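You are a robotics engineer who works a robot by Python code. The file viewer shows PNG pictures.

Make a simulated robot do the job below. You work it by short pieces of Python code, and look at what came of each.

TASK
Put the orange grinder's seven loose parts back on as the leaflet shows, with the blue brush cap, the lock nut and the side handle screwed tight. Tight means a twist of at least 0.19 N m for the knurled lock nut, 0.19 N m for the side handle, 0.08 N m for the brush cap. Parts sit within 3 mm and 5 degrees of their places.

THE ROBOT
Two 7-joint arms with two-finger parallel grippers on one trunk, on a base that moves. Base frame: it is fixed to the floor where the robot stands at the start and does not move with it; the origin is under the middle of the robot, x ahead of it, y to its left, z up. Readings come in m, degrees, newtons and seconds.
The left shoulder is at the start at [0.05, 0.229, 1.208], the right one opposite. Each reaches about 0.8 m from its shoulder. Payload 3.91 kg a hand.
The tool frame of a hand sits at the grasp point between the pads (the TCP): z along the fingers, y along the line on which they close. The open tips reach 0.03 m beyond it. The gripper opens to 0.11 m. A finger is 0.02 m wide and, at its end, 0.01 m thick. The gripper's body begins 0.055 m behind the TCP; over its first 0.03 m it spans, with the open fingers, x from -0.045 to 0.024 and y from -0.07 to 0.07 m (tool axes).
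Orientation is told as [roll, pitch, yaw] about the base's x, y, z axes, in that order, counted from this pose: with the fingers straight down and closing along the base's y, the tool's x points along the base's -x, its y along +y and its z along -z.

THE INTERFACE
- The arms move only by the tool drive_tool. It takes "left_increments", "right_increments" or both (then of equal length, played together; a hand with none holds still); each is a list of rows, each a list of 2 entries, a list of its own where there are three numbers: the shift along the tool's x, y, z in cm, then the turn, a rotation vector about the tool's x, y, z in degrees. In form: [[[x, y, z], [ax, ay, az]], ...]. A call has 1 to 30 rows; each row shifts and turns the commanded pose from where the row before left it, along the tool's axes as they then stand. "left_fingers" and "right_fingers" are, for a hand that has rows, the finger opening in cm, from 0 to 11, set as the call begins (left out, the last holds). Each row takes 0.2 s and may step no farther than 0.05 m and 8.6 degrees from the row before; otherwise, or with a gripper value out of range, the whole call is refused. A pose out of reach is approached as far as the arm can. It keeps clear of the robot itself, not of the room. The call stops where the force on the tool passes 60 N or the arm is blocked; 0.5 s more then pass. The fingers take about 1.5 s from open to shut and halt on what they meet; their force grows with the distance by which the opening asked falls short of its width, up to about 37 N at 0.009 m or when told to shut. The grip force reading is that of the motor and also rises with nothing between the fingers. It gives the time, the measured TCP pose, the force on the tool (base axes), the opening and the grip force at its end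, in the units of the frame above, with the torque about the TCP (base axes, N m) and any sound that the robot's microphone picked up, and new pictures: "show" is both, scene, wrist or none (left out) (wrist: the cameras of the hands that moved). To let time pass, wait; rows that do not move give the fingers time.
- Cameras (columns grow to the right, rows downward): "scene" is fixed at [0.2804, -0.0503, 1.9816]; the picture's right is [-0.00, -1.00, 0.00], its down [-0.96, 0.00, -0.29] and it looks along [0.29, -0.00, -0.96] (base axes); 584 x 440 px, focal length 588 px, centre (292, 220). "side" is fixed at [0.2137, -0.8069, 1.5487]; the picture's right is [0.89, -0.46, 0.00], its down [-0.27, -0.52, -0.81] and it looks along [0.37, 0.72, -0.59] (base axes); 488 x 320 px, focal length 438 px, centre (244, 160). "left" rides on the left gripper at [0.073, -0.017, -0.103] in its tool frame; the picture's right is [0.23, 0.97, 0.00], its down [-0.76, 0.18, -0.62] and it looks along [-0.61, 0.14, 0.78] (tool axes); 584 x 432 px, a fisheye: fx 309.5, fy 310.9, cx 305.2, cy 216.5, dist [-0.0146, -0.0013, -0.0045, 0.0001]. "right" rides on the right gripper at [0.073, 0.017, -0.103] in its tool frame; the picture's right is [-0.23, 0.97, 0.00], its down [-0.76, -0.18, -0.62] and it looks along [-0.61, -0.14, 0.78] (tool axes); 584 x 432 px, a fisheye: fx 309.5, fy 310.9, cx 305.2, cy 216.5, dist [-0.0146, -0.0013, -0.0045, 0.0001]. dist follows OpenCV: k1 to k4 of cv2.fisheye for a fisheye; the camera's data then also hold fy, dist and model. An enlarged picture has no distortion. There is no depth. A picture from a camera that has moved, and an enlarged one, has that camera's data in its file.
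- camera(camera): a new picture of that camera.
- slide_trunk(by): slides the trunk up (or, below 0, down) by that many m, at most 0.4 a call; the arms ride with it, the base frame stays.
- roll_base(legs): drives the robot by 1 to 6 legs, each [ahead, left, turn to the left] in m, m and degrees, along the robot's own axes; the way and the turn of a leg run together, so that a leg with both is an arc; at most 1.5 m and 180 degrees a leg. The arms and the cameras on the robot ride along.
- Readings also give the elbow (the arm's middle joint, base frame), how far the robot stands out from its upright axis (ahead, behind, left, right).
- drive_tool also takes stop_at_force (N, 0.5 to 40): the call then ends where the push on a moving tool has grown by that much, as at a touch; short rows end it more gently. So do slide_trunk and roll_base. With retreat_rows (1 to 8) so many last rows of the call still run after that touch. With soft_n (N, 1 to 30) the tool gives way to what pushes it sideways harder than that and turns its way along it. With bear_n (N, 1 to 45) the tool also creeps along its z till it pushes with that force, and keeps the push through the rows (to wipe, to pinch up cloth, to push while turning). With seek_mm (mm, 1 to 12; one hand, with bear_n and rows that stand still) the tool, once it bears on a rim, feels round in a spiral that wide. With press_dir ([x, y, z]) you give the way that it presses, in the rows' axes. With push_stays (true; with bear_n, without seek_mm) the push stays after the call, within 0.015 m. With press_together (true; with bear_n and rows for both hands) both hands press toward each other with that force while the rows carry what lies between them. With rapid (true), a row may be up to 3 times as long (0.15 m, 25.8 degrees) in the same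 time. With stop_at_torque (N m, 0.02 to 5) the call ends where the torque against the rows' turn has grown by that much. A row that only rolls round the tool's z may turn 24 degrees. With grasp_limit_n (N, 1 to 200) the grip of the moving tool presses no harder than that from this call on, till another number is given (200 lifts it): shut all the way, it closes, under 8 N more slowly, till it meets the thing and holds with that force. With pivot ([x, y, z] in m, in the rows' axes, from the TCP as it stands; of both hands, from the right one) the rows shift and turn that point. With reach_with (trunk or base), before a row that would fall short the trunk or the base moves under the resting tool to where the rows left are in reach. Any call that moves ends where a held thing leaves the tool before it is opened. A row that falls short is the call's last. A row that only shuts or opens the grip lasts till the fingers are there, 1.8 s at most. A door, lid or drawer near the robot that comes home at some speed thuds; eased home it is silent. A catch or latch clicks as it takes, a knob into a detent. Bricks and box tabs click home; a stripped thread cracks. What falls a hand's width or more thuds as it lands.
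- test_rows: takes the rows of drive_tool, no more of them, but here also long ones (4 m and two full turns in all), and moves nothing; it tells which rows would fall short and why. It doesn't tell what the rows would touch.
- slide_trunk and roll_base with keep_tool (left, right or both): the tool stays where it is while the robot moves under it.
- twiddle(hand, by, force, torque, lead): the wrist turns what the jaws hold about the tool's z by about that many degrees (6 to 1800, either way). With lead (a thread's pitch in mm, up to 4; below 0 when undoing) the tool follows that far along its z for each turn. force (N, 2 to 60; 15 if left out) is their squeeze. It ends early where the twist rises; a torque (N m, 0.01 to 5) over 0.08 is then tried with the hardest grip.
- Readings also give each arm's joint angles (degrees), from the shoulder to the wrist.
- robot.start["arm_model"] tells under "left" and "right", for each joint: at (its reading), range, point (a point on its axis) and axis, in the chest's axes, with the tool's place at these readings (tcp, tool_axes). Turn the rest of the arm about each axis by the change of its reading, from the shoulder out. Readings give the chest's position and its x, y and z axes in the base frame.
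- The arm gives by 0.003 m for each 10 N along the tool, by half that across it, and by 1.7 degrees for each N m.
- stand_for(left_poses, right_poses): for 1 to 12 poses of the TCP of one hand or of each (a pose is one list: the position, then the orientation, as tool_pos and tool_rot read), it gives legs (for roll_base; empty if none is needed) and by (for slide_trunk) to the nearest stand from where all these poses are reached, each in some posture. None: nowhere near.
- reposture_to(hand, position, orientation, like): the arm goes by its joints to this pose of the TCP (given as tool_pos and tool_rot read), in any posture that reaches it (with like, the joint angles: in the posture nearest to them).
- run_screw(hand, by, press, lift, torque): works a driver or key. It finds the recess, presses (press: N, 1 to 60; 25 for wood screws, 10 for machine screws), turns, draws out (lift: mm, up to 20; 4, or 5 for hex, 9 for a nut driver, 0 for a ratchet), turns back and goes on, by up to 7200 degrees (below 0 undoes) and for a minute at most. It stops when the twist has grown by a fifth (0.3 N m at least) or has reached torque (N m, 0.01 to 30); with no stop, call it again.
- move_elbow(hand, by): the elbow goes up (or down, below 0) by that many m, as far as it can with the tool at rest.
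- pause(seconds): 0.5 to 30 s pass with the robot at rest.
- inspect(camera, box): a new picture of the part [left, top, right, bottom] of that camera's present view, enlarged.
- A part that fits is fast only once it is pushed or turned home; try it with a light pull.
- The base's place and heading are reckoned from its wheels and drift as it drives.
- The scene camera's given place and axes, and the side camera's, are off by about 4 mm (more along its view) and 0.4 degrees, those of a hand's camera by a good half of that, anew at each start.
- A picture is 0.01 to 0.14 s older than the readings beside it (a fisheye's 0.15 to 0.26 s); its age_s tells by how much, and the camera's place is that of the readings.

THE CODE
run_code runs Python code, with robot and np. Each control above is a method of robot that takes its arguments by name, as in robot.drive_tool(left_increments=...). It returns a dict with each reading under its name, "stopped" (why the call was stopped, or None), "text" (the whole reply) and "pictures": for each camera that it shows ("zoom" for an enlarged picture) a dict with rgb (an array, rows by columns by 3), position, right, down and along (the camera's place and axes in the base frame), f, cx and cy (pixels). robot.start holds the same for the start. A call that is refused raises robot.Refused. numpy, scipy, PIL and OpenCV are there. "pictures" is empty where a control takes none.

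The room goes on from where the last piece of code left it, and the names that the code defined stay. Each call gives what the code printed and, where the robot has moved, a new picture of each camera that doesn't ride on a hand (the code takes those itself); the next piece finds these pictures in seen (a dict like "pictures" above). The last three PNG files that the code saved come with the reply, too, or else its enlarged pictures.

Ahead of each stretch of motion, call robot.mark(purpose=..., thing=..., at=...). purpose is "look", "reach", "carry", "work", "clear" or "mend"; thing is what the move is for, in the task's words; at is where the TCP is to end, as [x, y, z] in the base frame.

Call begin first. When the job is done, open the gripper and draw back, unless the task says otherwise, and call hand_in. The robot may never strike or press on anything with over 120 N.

Request:
begin()

```text
The code runs in /workdir/runs/start0.
time_s: 0.0
left_tool_pos: [0.3527, 0.003, 1.2145]
left_tool_rot: [0.0, 0.0, 0.0]
left_wrist_force: [-0.3, 0.6, -0.2]
left_wrist_torque: [-0.01, -0.01, -0.01]
left_gripper_width: 0.1097
left_grip_force: 0.0
left_joint angles: [114.1, 16.1, -79.9, 99.5, -63.9, 101.6, -91.7]
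left_elbow: [0.3243, 0.2943, 1.3338]
right_tool_pos: [0.367, -0.311, 1.2217]
right_tool_rot: [0.1, 0.0, 0.1]
right_wrist_force: [-0.1, 0.3, 0.3]
right_wrist_torque: [0.0, 0.05, 0.01]
right_gripper_width: 0.1101
right_grip_force: 0.1
right_joint angles: [-18.1, 123.5, 39.8, 109.4, -54.0, 94.5, -142.3]
right_elbow: [0.1202, -0.4794, 1.3733]
trunk travel left (down, up): [-0.428, 0.075]
robot x, y, heading: [0.0007, -0.0008, 0.1]
stands out: [0.414, 0.295, 0.351, 0.554]
chest position: [-0.0002, 0.0013, 1.208]
chest axes: [[1.0, 0.0, 0.0], [0.0, 1.0, 0.0], [0.0, 0.0, 1.0]]
at 0 s; pictures: scene, side
```

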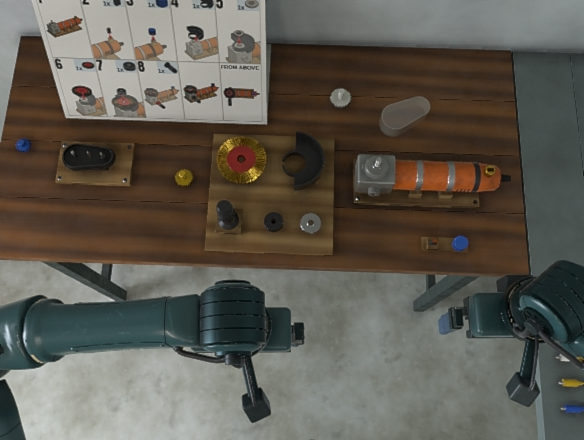

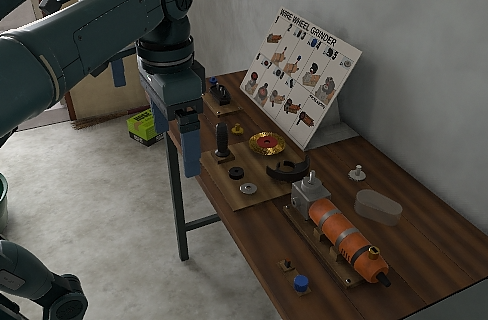

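```python
from PIL import Image
def sv(p,name,scale=1):
    im=Image.fromarray(p['rgb'])
    if scale!=1: im=im.resize((int(im.width*scale),int(im.height*scale)),Image.LANCZOS)
    im.save(name)
print(robot.start.keys())
r=robot.inspect(camera='scene',box=[30,0,280,135]); print(r['text']); print(r['pictures']['zoom']['rgb'].shape); sv(r['pictures']['zoom'],'a.png')
r=robot.inspect(camera='side',box=[235,0,370,155]); sv(r['pictures']['zoom'],'b.png')
print({k:v for k,v in r['pictures']['zoom'].items() if k!='rgb'})
print(robot.start['arm_model'])
```

```text
dict_keys(['stopped', 'text', 'time_s', 'left_tool_pos', 'left_tool_rot', 'left_wrist_force', 'left_wrist_torque', 'left_gripper_width', 'left_grip_force', 'left_joint angles', 'left_elbow', 'right_tool_pos', 'right_tool_rot', 'right_wrist_force', 'right_wrist_torque', 'right_gripper_width', 'right_grip_force', 'right_joint angles', 'right_elbow', 'trunk travel left (down, up)', 'robot x, y, heading', 'stands out', 'chest position', 'chest axes', 'pictures', 'arm_model'])
2.34 times; it has an f, cx and cy of its own
(440, 584, 3)
{'position': array([ 0.2137, -0.8069,  1.5487]), 'right': array([ 0.8865, -0.4627,  0.    ]), 'down': array([-0.2725, -0.5221, -0.8082]), 'along': array([ 0.374 ,  0.7165, -0.5889]), 'f': 904.6, 'cx': 123.2, 'cy': 330.3, 'age_s': 0.076}
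{'left': {'at': [114.06, 16.08, -79.95, 99.52, -63.88, 101.63, -91.72], 'range': [[-66.0, 170.0], [-23.0, 147.0], [-147.0, 147.0], [2.0, 144.0], [-164.0, 164.0], [-115.0, 115.0], [-172.0, 172.0]], 'point': [[0.05, 0.1646, 0.0], [0.05, 0.229, 0.0], [0.1316, 0.2548, 0.0364], [0.3255, 0.296, 0.1269], [0.3463, 0.2043, 0.1549], [0.3525, 0.0046, 0.1961], [0.3525, 0.0046, 0.1411]], 'axis': [[0.0, -1.0, 0.0], [-0.4078, 0.0, 0.9131], [-0.8774, -0.277, -0.3918], [0.4456, -0.1677, -0.8794], [-0.0304, 0.9789, -0.202], [0.9995, 0.031, 0.0001], [-0.0001, 0.0004, 1.0]], 'slides': [False, False, False, False, False, False, False], 'tcp': [0.3526, 0.0045, 0.0061], 'tool_axes': [[-1.0, -0.001, -0.0001], [-0.001, 1.0, -0.0004], [0.0001, -0.0004, -1.0]]}, 'right': {'at': [-18.07, 123.53, 39.8, 109.38, -54.01, 94.53, -142.34], 'range': [[-66.0, 170.0], [-23.0, 147.0], [-147.0, 147.0], [2.0, 144.0], [-164.0, 164.0], [-115.0, 115.0], [-172.0, 172.0]], 'point': [[0.05, -0.1646, 0.0], [0.05, -0.229, 0.0], [0.0659, -0.3065, 0.0488], [0.121, -0.4803, 0.1682], [0.2059, -0.4352, 0.1875], [0.3667, -0.3107, 0.2037], [0.3667, -0.3106, 0.1487]], 'axis': [[0.0, -1.0, 0.0], [-0.9507, 0.0, 0.3102], [0.1713, -0.8336, 0.5251], [-0.4098, 0.4244, 0.8074], [0.7883, 0.6101, 0.0795], [-0.6121, 0.7908, 0.0015], [-0.0005, 0.0015, -1.0]], 'slides': [False, False, False, False, False, False, False], 'tcp': [0.3666, -0.3104, 0.0137], 'tool_axes': [[-1.0, -0.0015, 0.0005], [-0.0015, 1.0, 0.0015], [-0.0005, 0.0015, -1.0]]}}
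at 0 s; pictures: a.png, b.png
```

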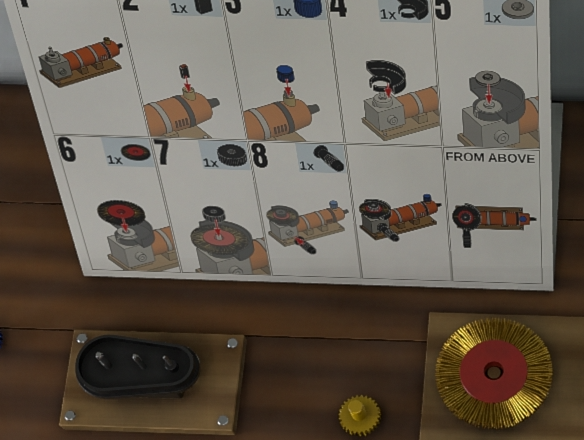

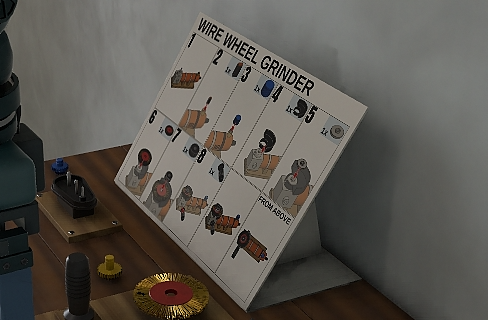

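```python
def Z(cam,box):
    return robot.inspect(camera=cam,box=box)['pictures']['zoom']
def mosaic(ps,name,cols=2,scale=1):
    ims=[Image.fromarray(p['rgb'] if isinstance(p,dict) else p) for p in ps]
    w=max(i.width for i in ims);h=max(i.height for i in ims)
    rows=(len(ims)+cols-1)//cols
    M=Image.new('RGB',(w*cols,h*rows))
    for k,i in enumerate(ims): M.paste(i,((k%cols)*w,(k//cols)*h))
    if scale!=1: M=M.resize((int(M.width*scale),int(M.height*scale)),Image.LANCZOS)
    M.save(name)
mosaic([Z('scene',b) for b in ([35,0,125,66],[85,0,175,66],[165,0,245,62],[195,0,275,66])],'a.png',scale=1.4)
mosaic([Z('scene',b) for b in ([50,56,130,120],[105,58,185,122],[160,58,240,120],[205,60,275,115])],'b.png',scale=1.4)
```

```text
at 0 s; pictures: a.png, b.png
```

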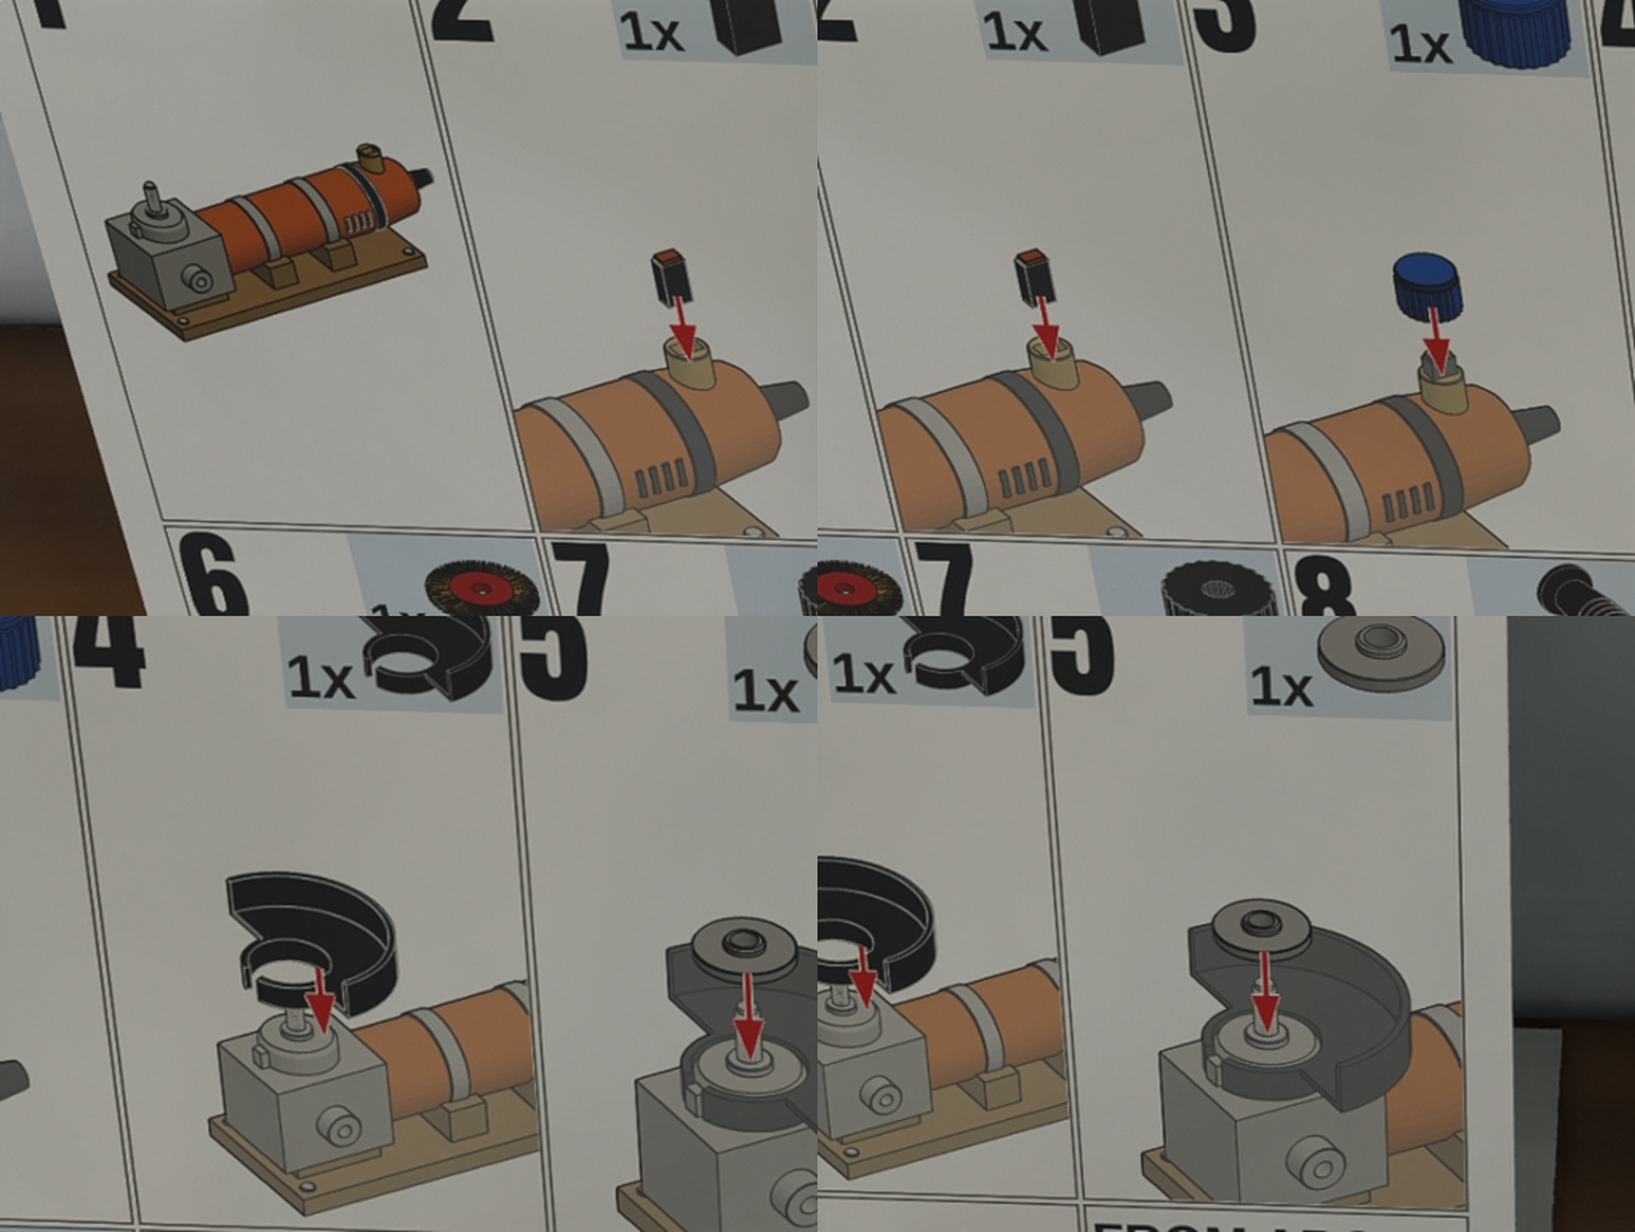

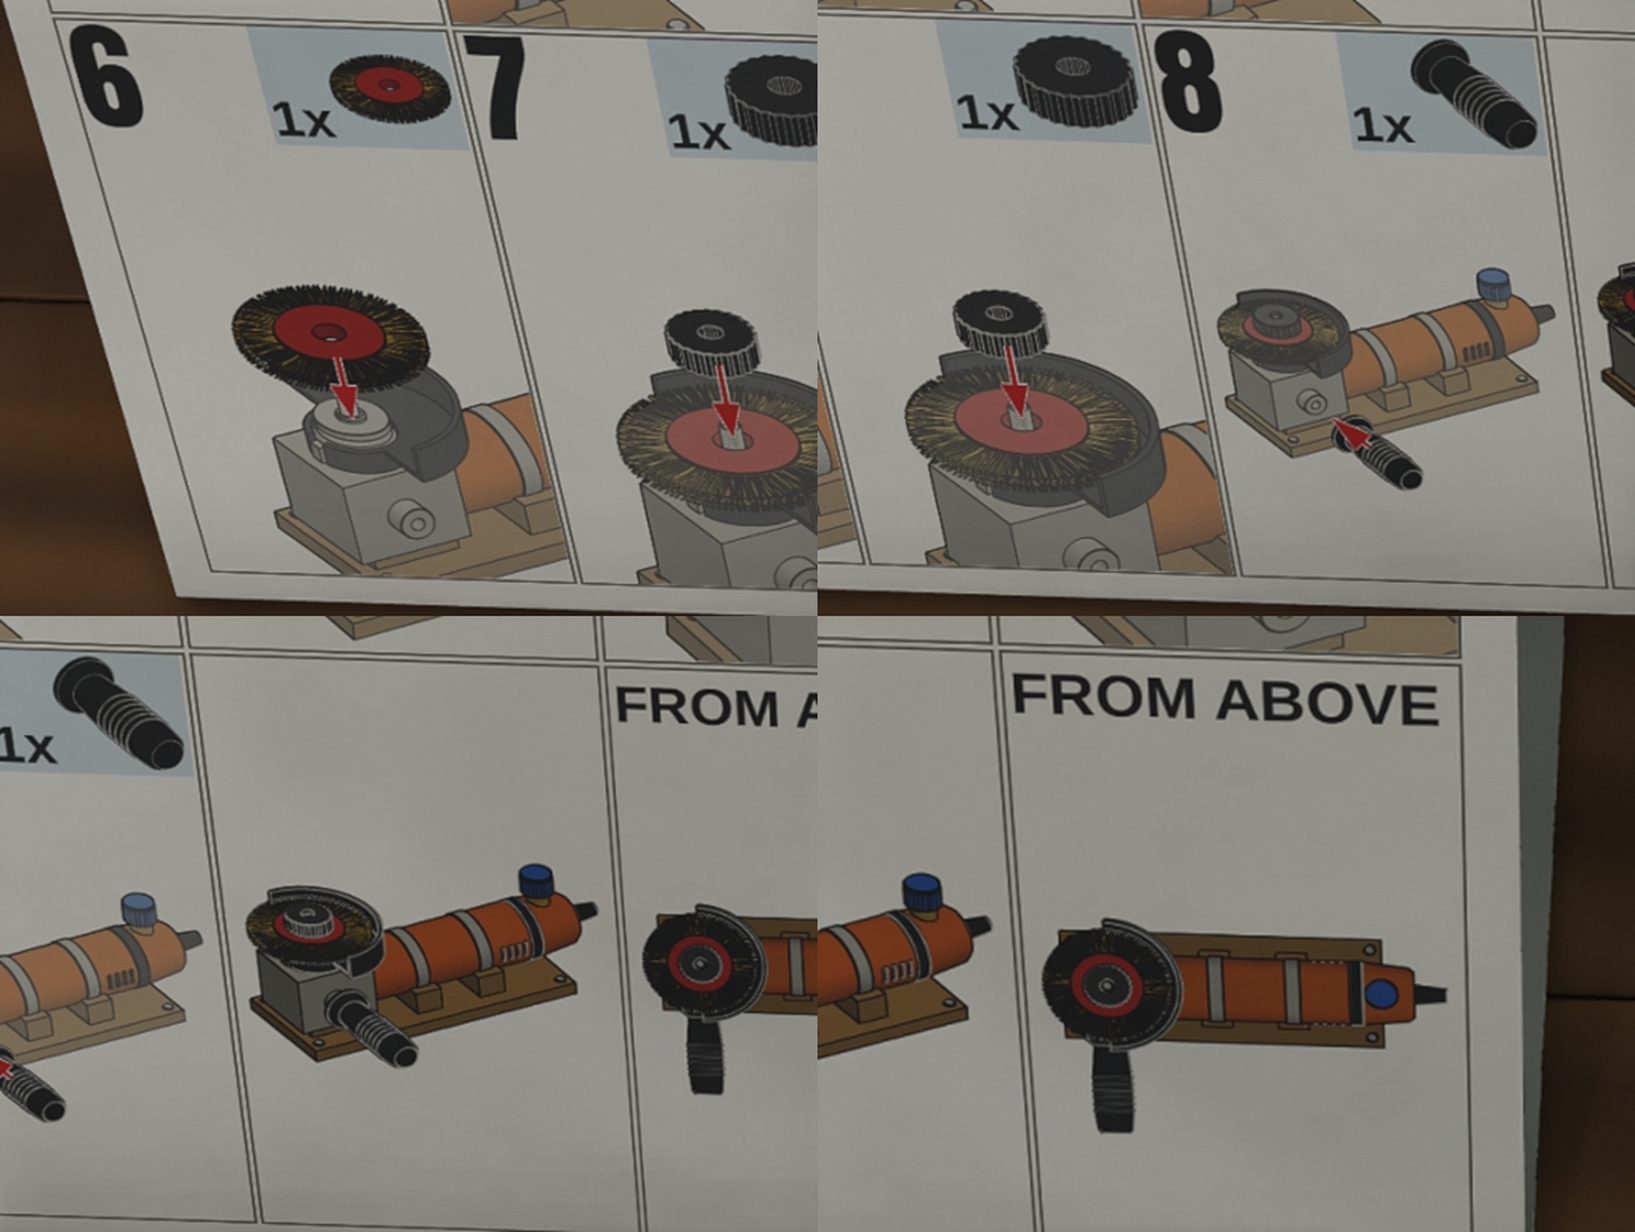

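```python
mosaic([Z('scene',b) for b in ([200,125,290,193],[260,125,350,193],[200,185,290,253],[255,185,345,253])],'a.png',scale=1.4)
mosaic([Z('scene',b) for b in ([345,140,435,213],[430,140,520,213],[405,215,485,275],[320,75,440,150])],'b.png',scale=1.4)
mosaic([Z('side',b) for b in ([195,115,275,170],[245,130,325,185],[210,160,280,206],[275,160,355,220],[330,230,410,290],[265,250,335,300])],'c.png',scale=1.5)
```

```text
at 0 s; pictures: a.png, b.png, c.png
```

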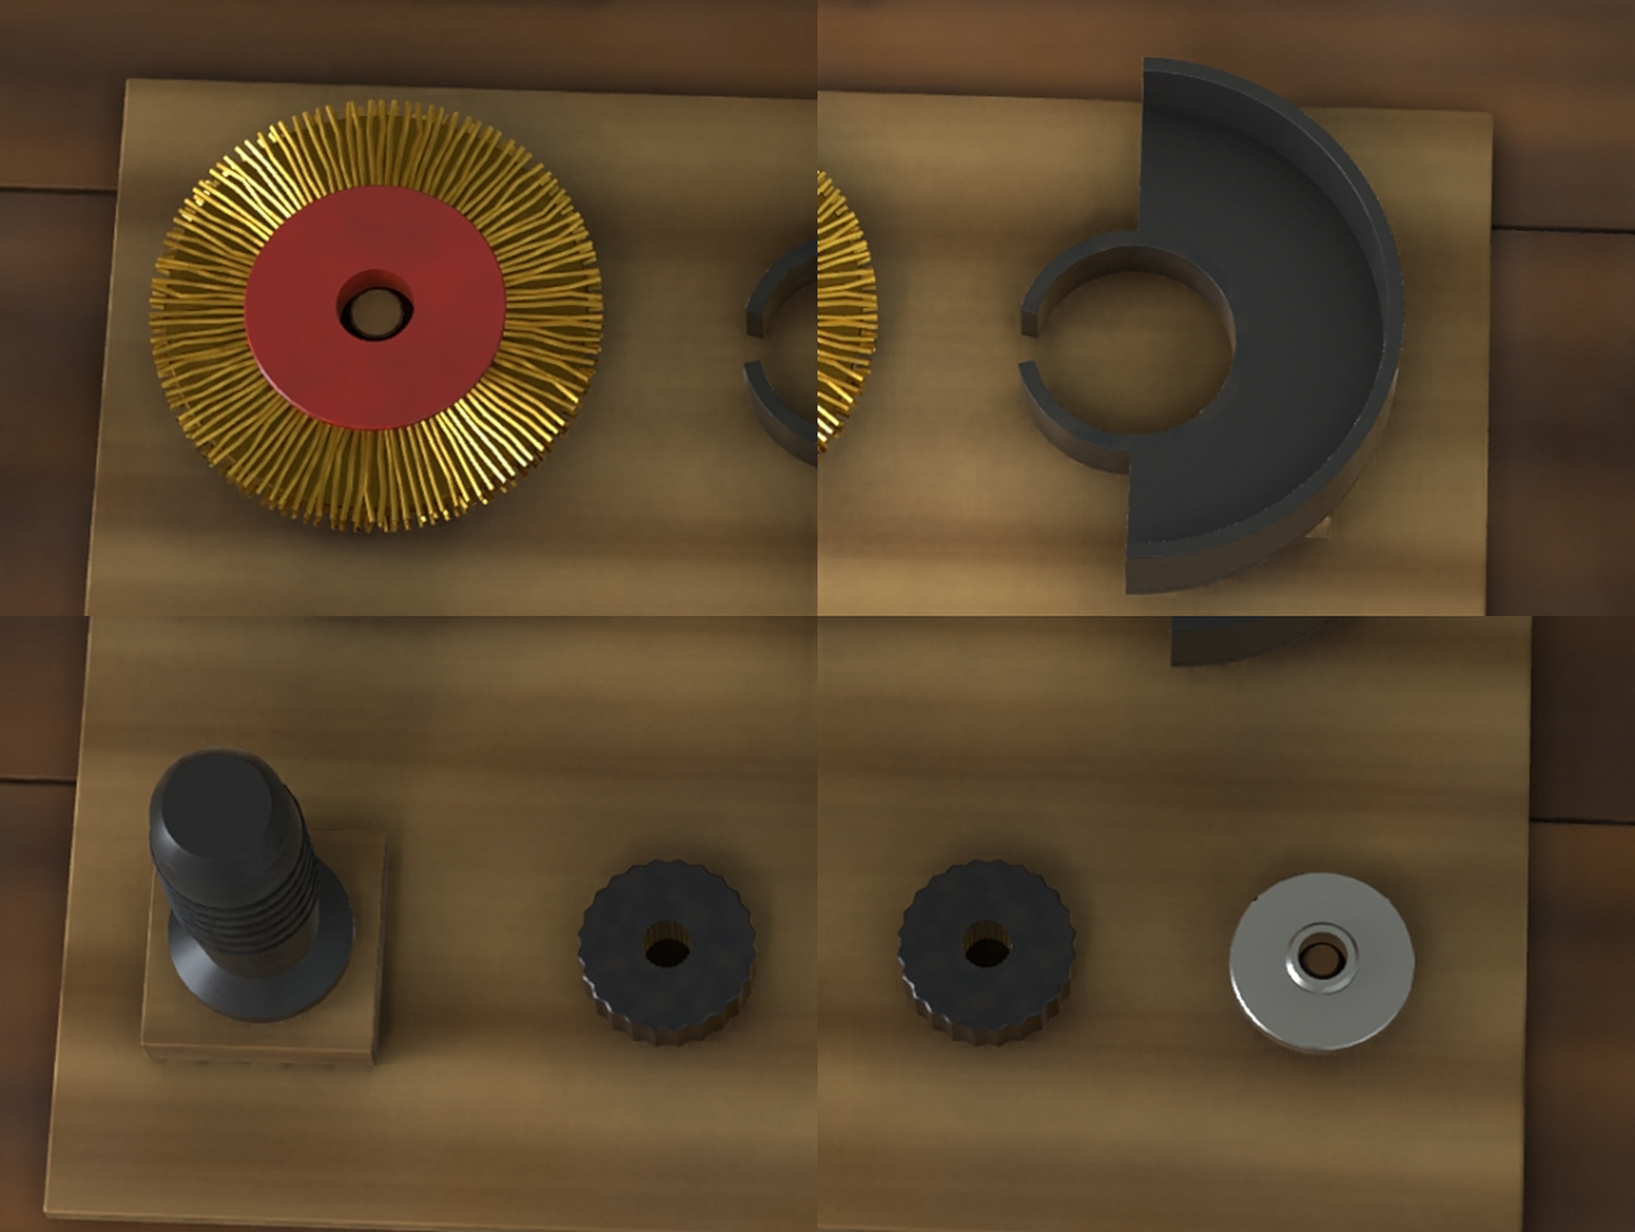

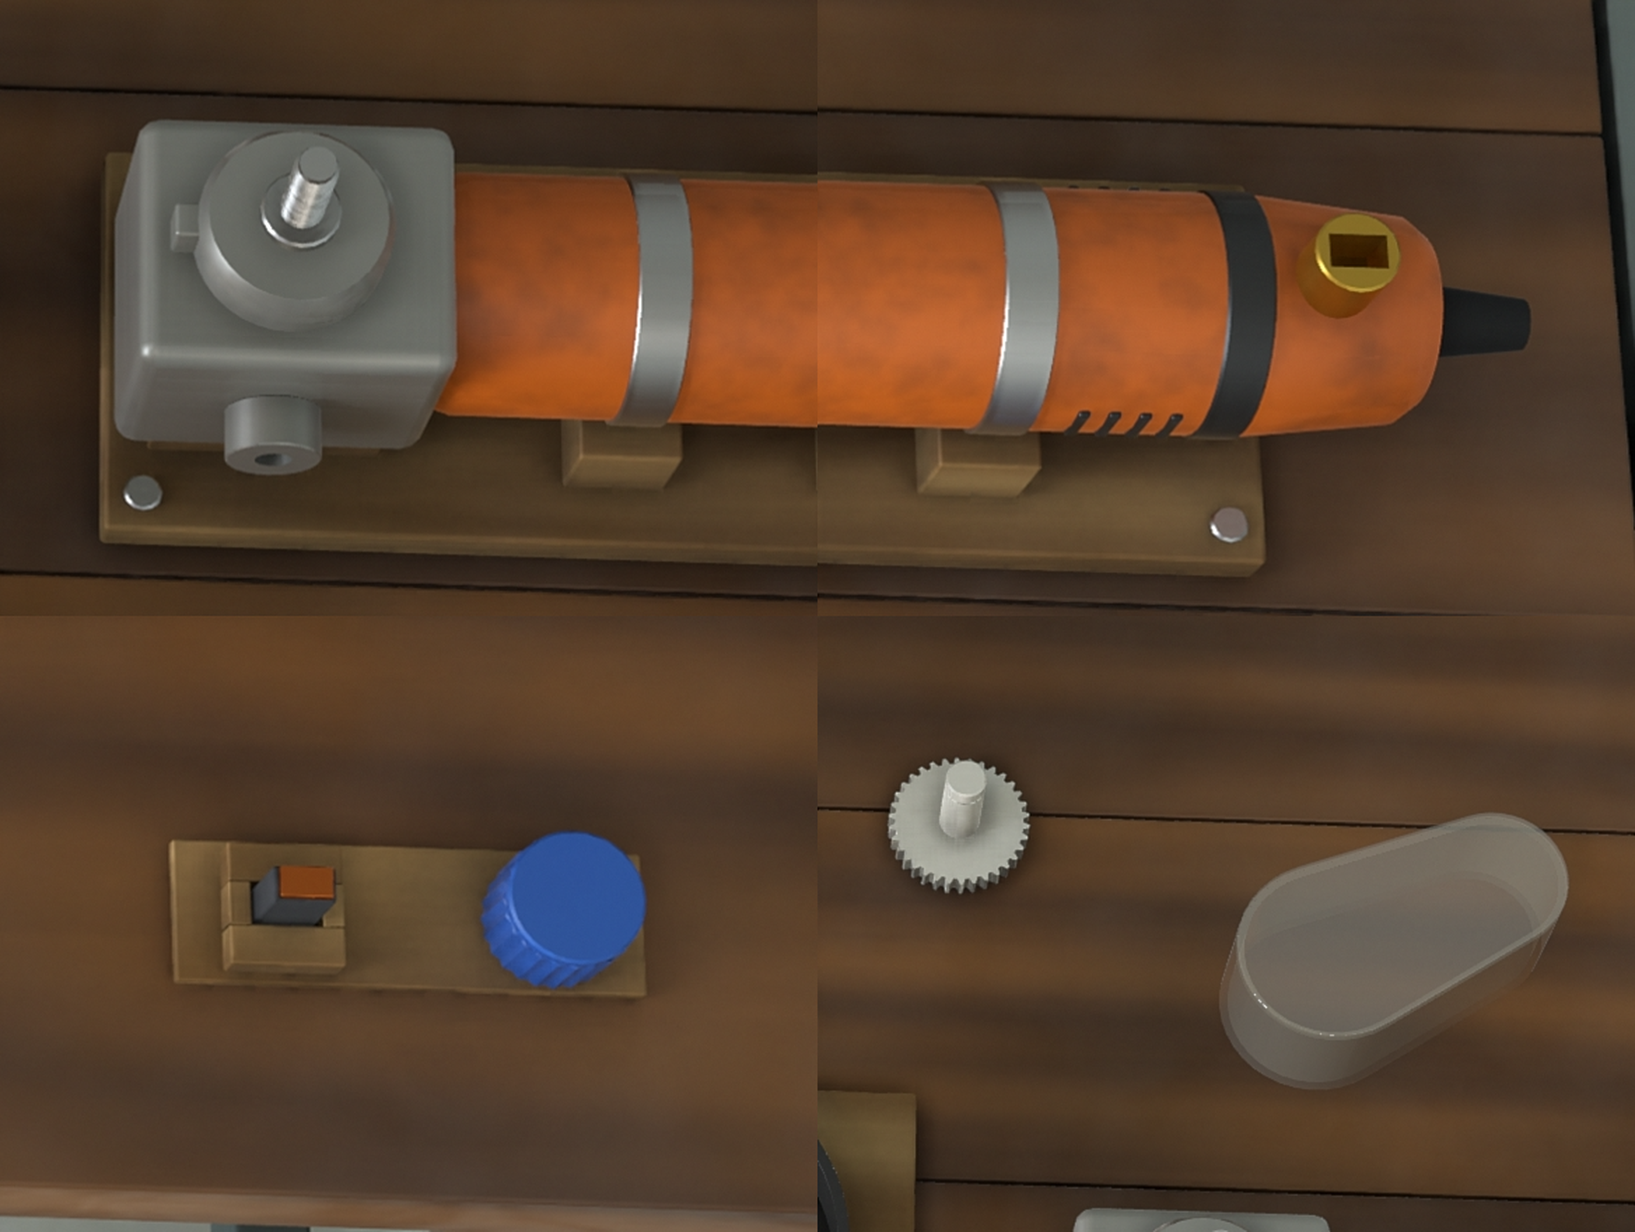

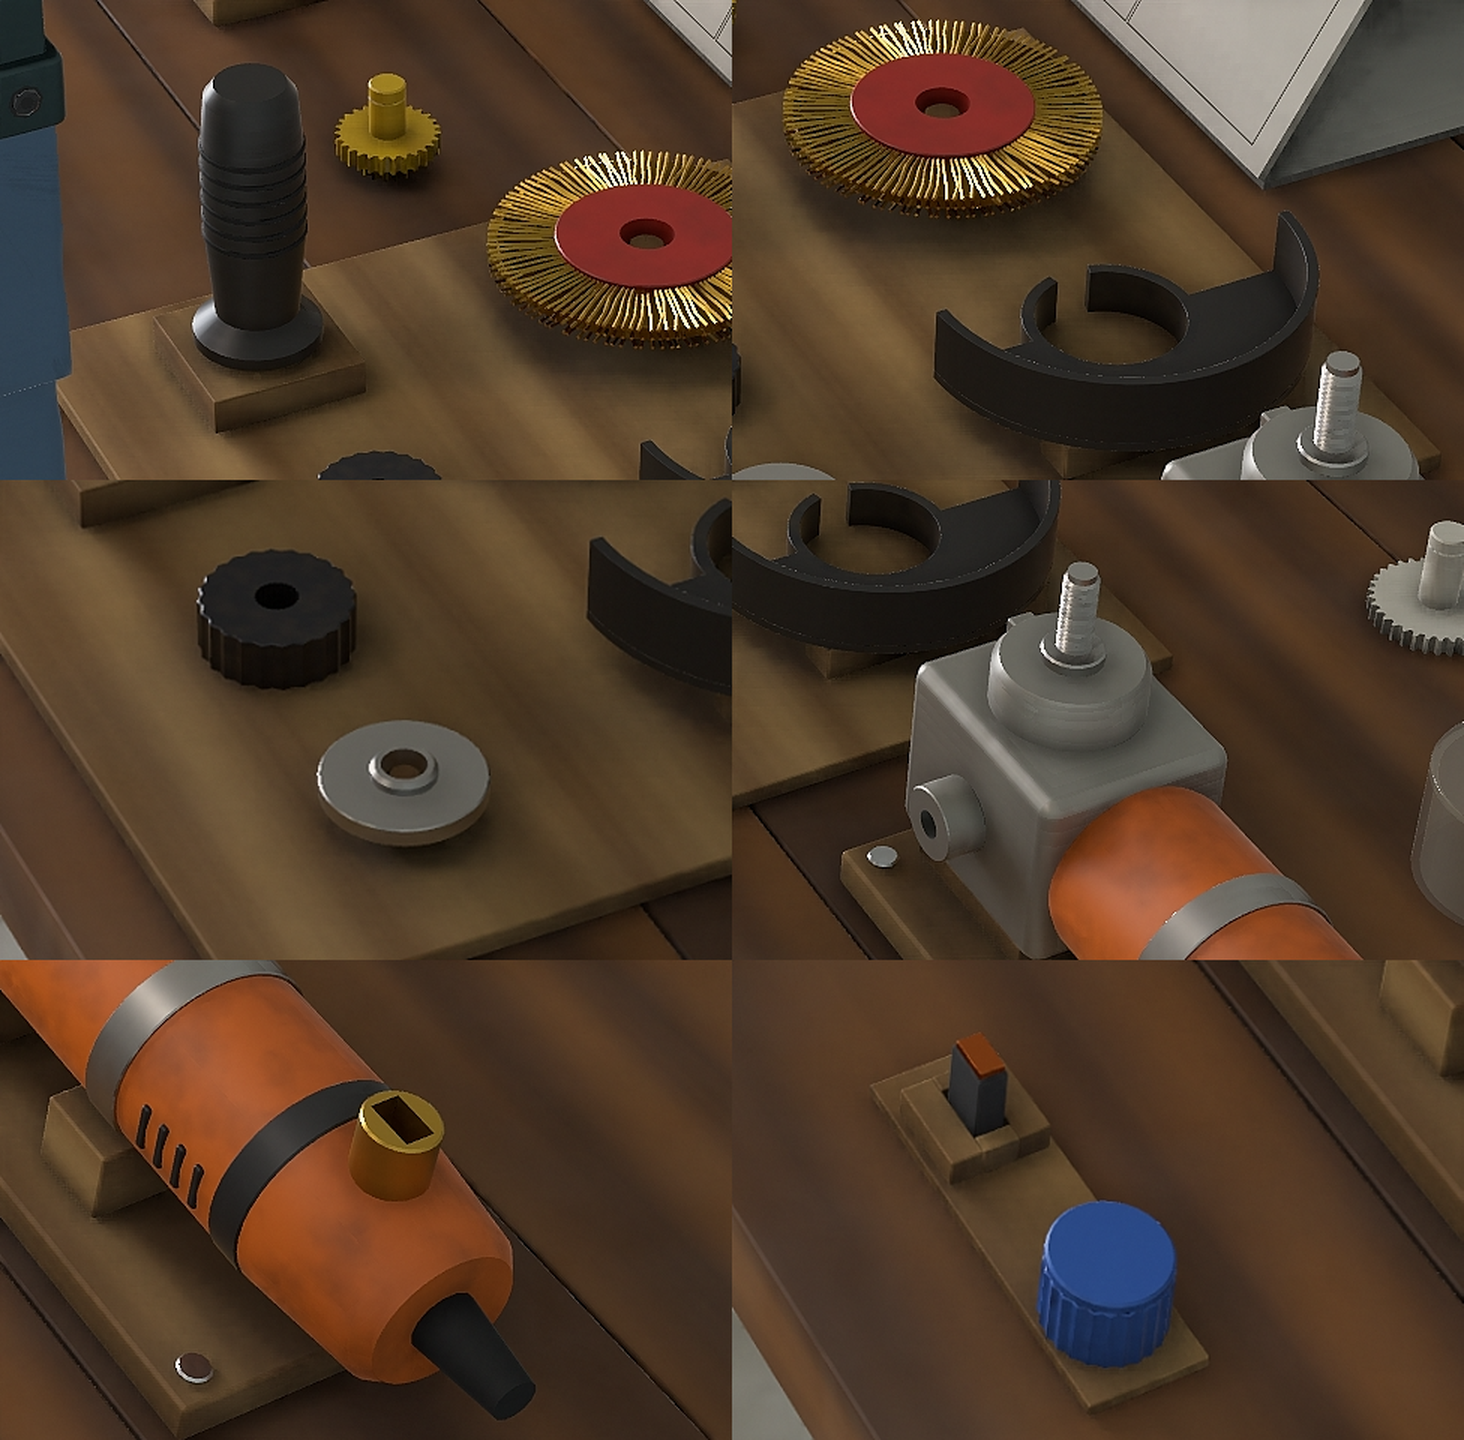

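```python
import cv2
from scipy.spatial.transform import Rotation as Rot
from scipy.optimize import least_squares
np.set_printoptions(precision=4,suppress=True,linewidth=160)
def ray(p,u,v):
    if 'dist' in p and p.get('dist') is not None:
        K=np.array([[p['f'],0,p['cx']],[0,p.get('fy',p['f']),p['cy']],[0,0,1.]])
        x,y=cv2.fisheye.undistortPoints(np.array([[[u,v]]],float),K,np.array(p['dist'],float))[0,0]
    else:
        x=(u-p['cx'])/p['f'];y=(v-p['cy'])/p['f']
    d=np.array(p['along'])+x*np.array(p['right'])+y*np.array(p['down'])
    return np.array(p['position'],float),d/np.linalg.norm(d)
def proj(p,X):
    X=np.atleast_2d(X)-np.array(p['position'])
    c=np.stack([X@np.array(p['right']),X@np.array(p['down']),X@np.array(p['along'])],1)
    if 'dist' in p and p.get('dist') is not None:
        r=np.hypot(c[:,0],c[:,1]);th=np.arctan2(r,c[:,2]);k=p['dist']
        td=th*(1+k[0]*th**2+k[1]*th**4+k[2]*th**6+k[3]*th**8)
        return np.stack([p['cx']+p['f']*td*c[:,0]/r,p['cy']+p.get('fy',p['f'])*td*c[:,1]/r],1)
    return np.stack([p['cx']+p['f']*c[:,0]/c[:,2],p['cy']+p['f']*c[:,1]/c[:,2]],1)
def tri(*rs):
    A=np.zeros((3,3));b=np.zeros(3)
    for o,d in rs:
        M=np.eye(3)-np.outer(d,d);A+=M;b+=M@o
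    X=np.linalg.solve(A,b)
    return X,[round(1000*np.linalg.norm(np.cross(X-o,d)),2) for o,d in rs]
def onz(r,z):
    o,d=r;return o+d*(z-o[2])/d[2]
SA=[Z('scene',b) for b in ([200,125,290,193],[260,125,350,193],[200,185,290,253],[255,185,345,253])]
SB=[Z('scene',b) for b in ([345,140,435,213],[430,140,520,213],[405,215,485,275],[320,75,440,150])]
SC=[Z('side',b) for b in ([195,115,275,170],[245,130,325,185],[210,160,280,206],[275,160,355,220],[330,230,410,290],[265,250,335,300])]
def mr(L,u,v,s,cols=2):
    h,w=L[0]['rgb'].shape[:2]
    u=(u+.5)/s-.5;v=(v+.5)/s-.5
    c=int(u//w);r=int(v//h)
    return ray(L[r*cols+c],u-c*w,v-r*h)
pts={'wheel':((SA,375,305),(943,102)),'handle_top':((SA,217,802),(249,85)),'nut':((SA,667,944),(277,596)),'flange':((SA,1322,954),(404,764)),
'guard_farTop':((SA,1145,58),(1285,212)),'guard_nearTop':((SA,1127,557),(936,316)),'guard_nearBot':((SA,1126,594),(935,376)),
'gap_far_in':((SA,1037,314),(1088,274)),'gap_near_in':((SA,1033,362),(1056,283)),
'spindle':((SB,317,163),(1082,572)),'sidehole':((SB,272,459),(929,825)),'holder':((SB,1359,251),(402,1119)),'brush':((SB,307,881),(980,1055)),'cap':((SB,577,896),(1109,1252)),
'bolt1':((SB,143,492),(882,855)),'bolt2':((SB,1230,523),(194,1366)),'trayNR':((SB,645,995),(1091,1407)),'trayFL':((SB,170,841),(956,1055)),'boardNL':((SA,46,1212),(59,397)),'boardFR':((SA,1493,113),(1170,655)),'hblockNR':((SA,376,1049),(216,405)),
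'spbase':((SB,302,208),(1072,650))}
for k,(a,b) in pts.items():
    print(k,*tri(mr(a[0],a[1],a[2],1.4),mr(SC,b[0],b[1],1.5)))
r=robot.camera(camera='left');pl=r['pictures']['left'];r=robot.camera(camera='right');pr=r['pictures']['right']
print({k:v for k,v in pr.items() if k!='rgb'})
mosaic([pl,pr],'a.png',scale=1.4)
```

```text
wheel [0.7374 0.0513 0.8819] [np.float64(3.73), np.float64(3.73)]
handle_top [0.6125 0.074  0.9593] [np.float64(3.9), np.float64(3.9)]
nut [ 0.6094 -0.0142  0.8699] [np.float64(3.47), np.float64(3.47)]
flange [ 0.606  -0.0872  0.8718] [np.float64(3.79), np.float64(3.79)]
guard_farTop [ 0.7918 -0.059   0.8914] [np.float64(4.54), np.float64(4.54)]
guard_nearTop [ 0.674  -0.0547  0.8904] [np.float64(4.09), np.float64(4.09)]
guard_nearBot [ 0.6738 -0.0547  0.8683] [np.float64(3.55), np.float64(3.55)]
gap_far_in [ 0.7391 -0.0347  0.8704] [np.float64(4.34), np.float64(4.34)]
gap_near_in [ 0.728  -0.0339  0.8702] [np.float64(3.99), np.float64(3.99)]
spindle [ 0.6968 -0.2116  0.9727] [np.float64(4.11), np.float64(4.11)]
sidehole [ 0.6546 -0.2101  0.8977] [np.float64(3.92), np.float64(3.92)]
holder [ 0.6878 -0.427   0.9407] [np.float64(4.35), np.float64(4.35)]
brush [ 0.5659 -0.3279  0.877 ] [np.float64(4.07), np.float64(4.07)]
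cap [ 0.5636 -0.38    0.8732] [np.float64(4.17), np.float64(4.17)]
bolt1 [ 0.658  -0.184   0.8641] [np.float64(4.0), np.float64(4.0)]
bolt2 [ 0.6488 -0.4174  0.8645] [np.float64(4.41), np.float64(4.41)]
trayNR [ 0.5493 -0.3974  0.8535] [np.float64(3.86), np.float64(3.86)]
trayFL [ 0.5777 -0.3074  0.8515] [np.float64(7.04), np.float64(7.04)]
boardNL [0.5622 0.1245 0.8285] [np.float64(1.31), np.float64(1.31)]
boardFR [ 0.7943 -0.1393  0.856 ] [np.float64(4.69), np.float64(4.69)]
hblockNR [0.5864 0.0488 0.8674] [np.float64(3.68), np.float64(3.68)]
spbase [ 0.6966 -0.2119  0.9462] [np.float64(4.47), np.float64(4.47)]
{'position': array([ 0.2928, -0.295 ,  1.3242]), 'right': array([0.225 , 0.9744, 0.001 ]), 'down': array([ 0.7615, -0.1764,  0.6236]), 'along': array([ 0.6079, -0.1396, -0.7817]), 'f': 309.5, 'cx': 305.2, 'cy': 216.5, 'fy': 310.9, 'dist': array([-0.0146, -0.0013, -0.0045,  0.0001]), 'model': 'fisheye', 'age_s': 0.203}
at 0 s; pictures: a.png
```

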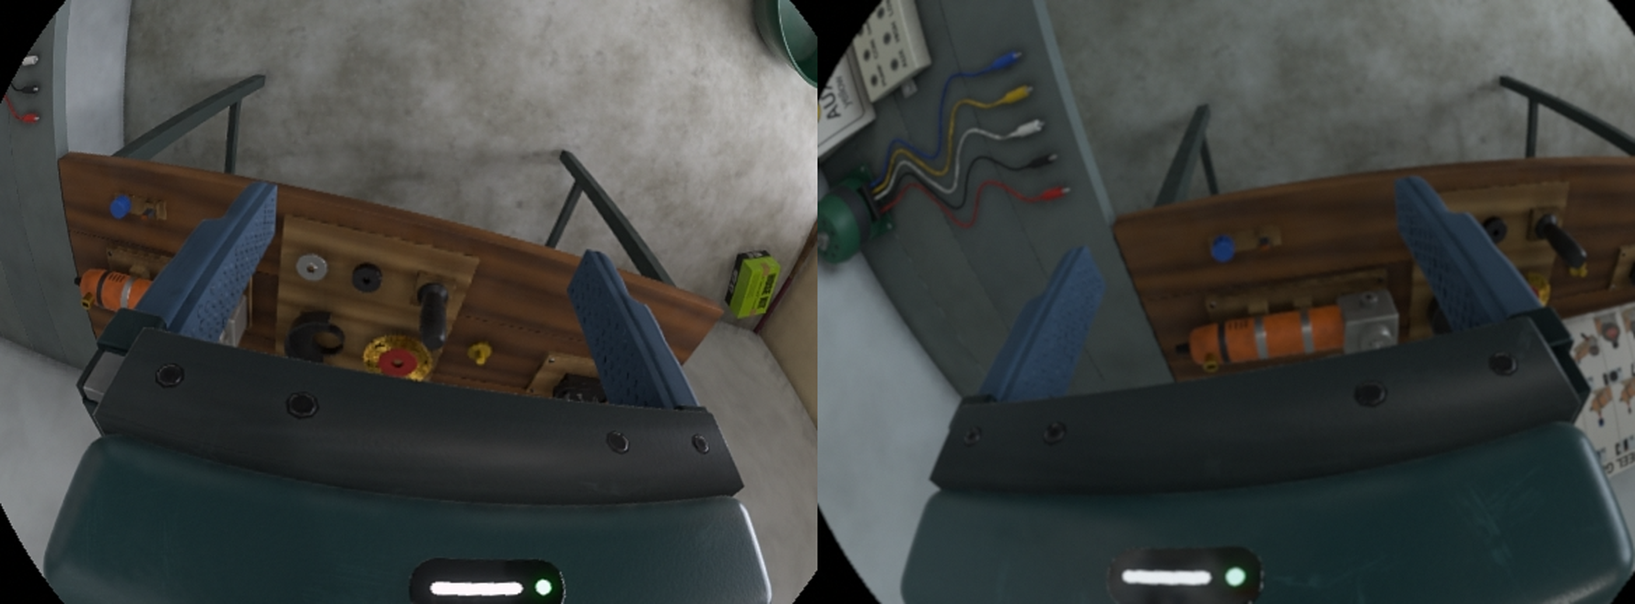

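```python
poses=[[0.566,-0.328,0.895,0,0,-92],[0.688,-0.427,0.97,0,0,-92],[0.688,-0.427,1.02,0,0,-92],[0.73,-0.114,0.905,0,0,-5],[0.695,-0.269,1.04,0,0,-5],[0.737,0.062,0.90,0,0,-92],[0.737,0.062,1.0,0,0,-92],[0.6125,0.074,0.96,0,0,-92]]
print(robot.stand_for(right_poses=poses)['text'])
print(robot.stand_for(right_poses=poses+[[0.56,-0.206,0.898,0,-90,0],[0.53,-0.206,0.898,0,-90,0]])['text'])
S0=robot.start['pictures']
for uv in [(0,258),(292,266),(526,275),(514,50),(530,275),(541,439)]:
    print(uv,onz(ray(S0['scene'],*uv),0.85))
for uv in [(417,308),(124,298)]:
    print(uv,onz(ray(S0['scene'],*uv),0.0))
H0=[Z('right',b) for b in ([260,140,360,214],[240,210,340,284],[340,190,440,264],[460,120,560,194])]
L0=[Z('left',b) for b in ([190,165,290,239],[195,210,295,284],[250,180,350,254],[50,125,150,230])]
mosaic(H0,'a.png',scale=1.4);mosaic(L0,'b.png',scale=1.4)
print({k:v for k,v in H0[0].items() if k!='rgb'})
mosaic([Z('side',[120,0,260,200]),Z('side',[0,150,200,320])],'c.png',scale=1.5)
```

```text
legs: [[0.3, 0.075, 0.0]]
by: 0.0
legs: [[0.3, 0.075, 0.0]]
by: 0.0
(0, 258) [0.5451 0.5247 0.85  ]
(292, 266) [ 0.5269 -0.0513  0.85  ]
(526, 275) [ 0.5072 -0.5088  0.85  ]
(514, 50) [ 1.0105 -0.5421  0.85  ]
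(530, 275) [ 0.5072 -0.5167  0.85  ]
(541, 439) [ 0.2061 -0.5003  0.85  ]
(417, 308) [ 0.566  -0.4726  0.    ]
(124, 298) [0.6035 0.5173 0.    ]
{'position': array([ 0.2928, -0.295 ,  1.3242]), 'right': array([0.225 , 0.9744, 0.001 ]), 'down': array([ 0.7615, -0.1764,  0.6236]), 'along': array([ 0.6079, -0.1396, -0.7817]), 'f': 1754.6, 'cx': 263.2, 'cy': 521.9, 'age_s': 0.203}
at 0 s; pictures: scene, side, a.png, b.png, c.png
```

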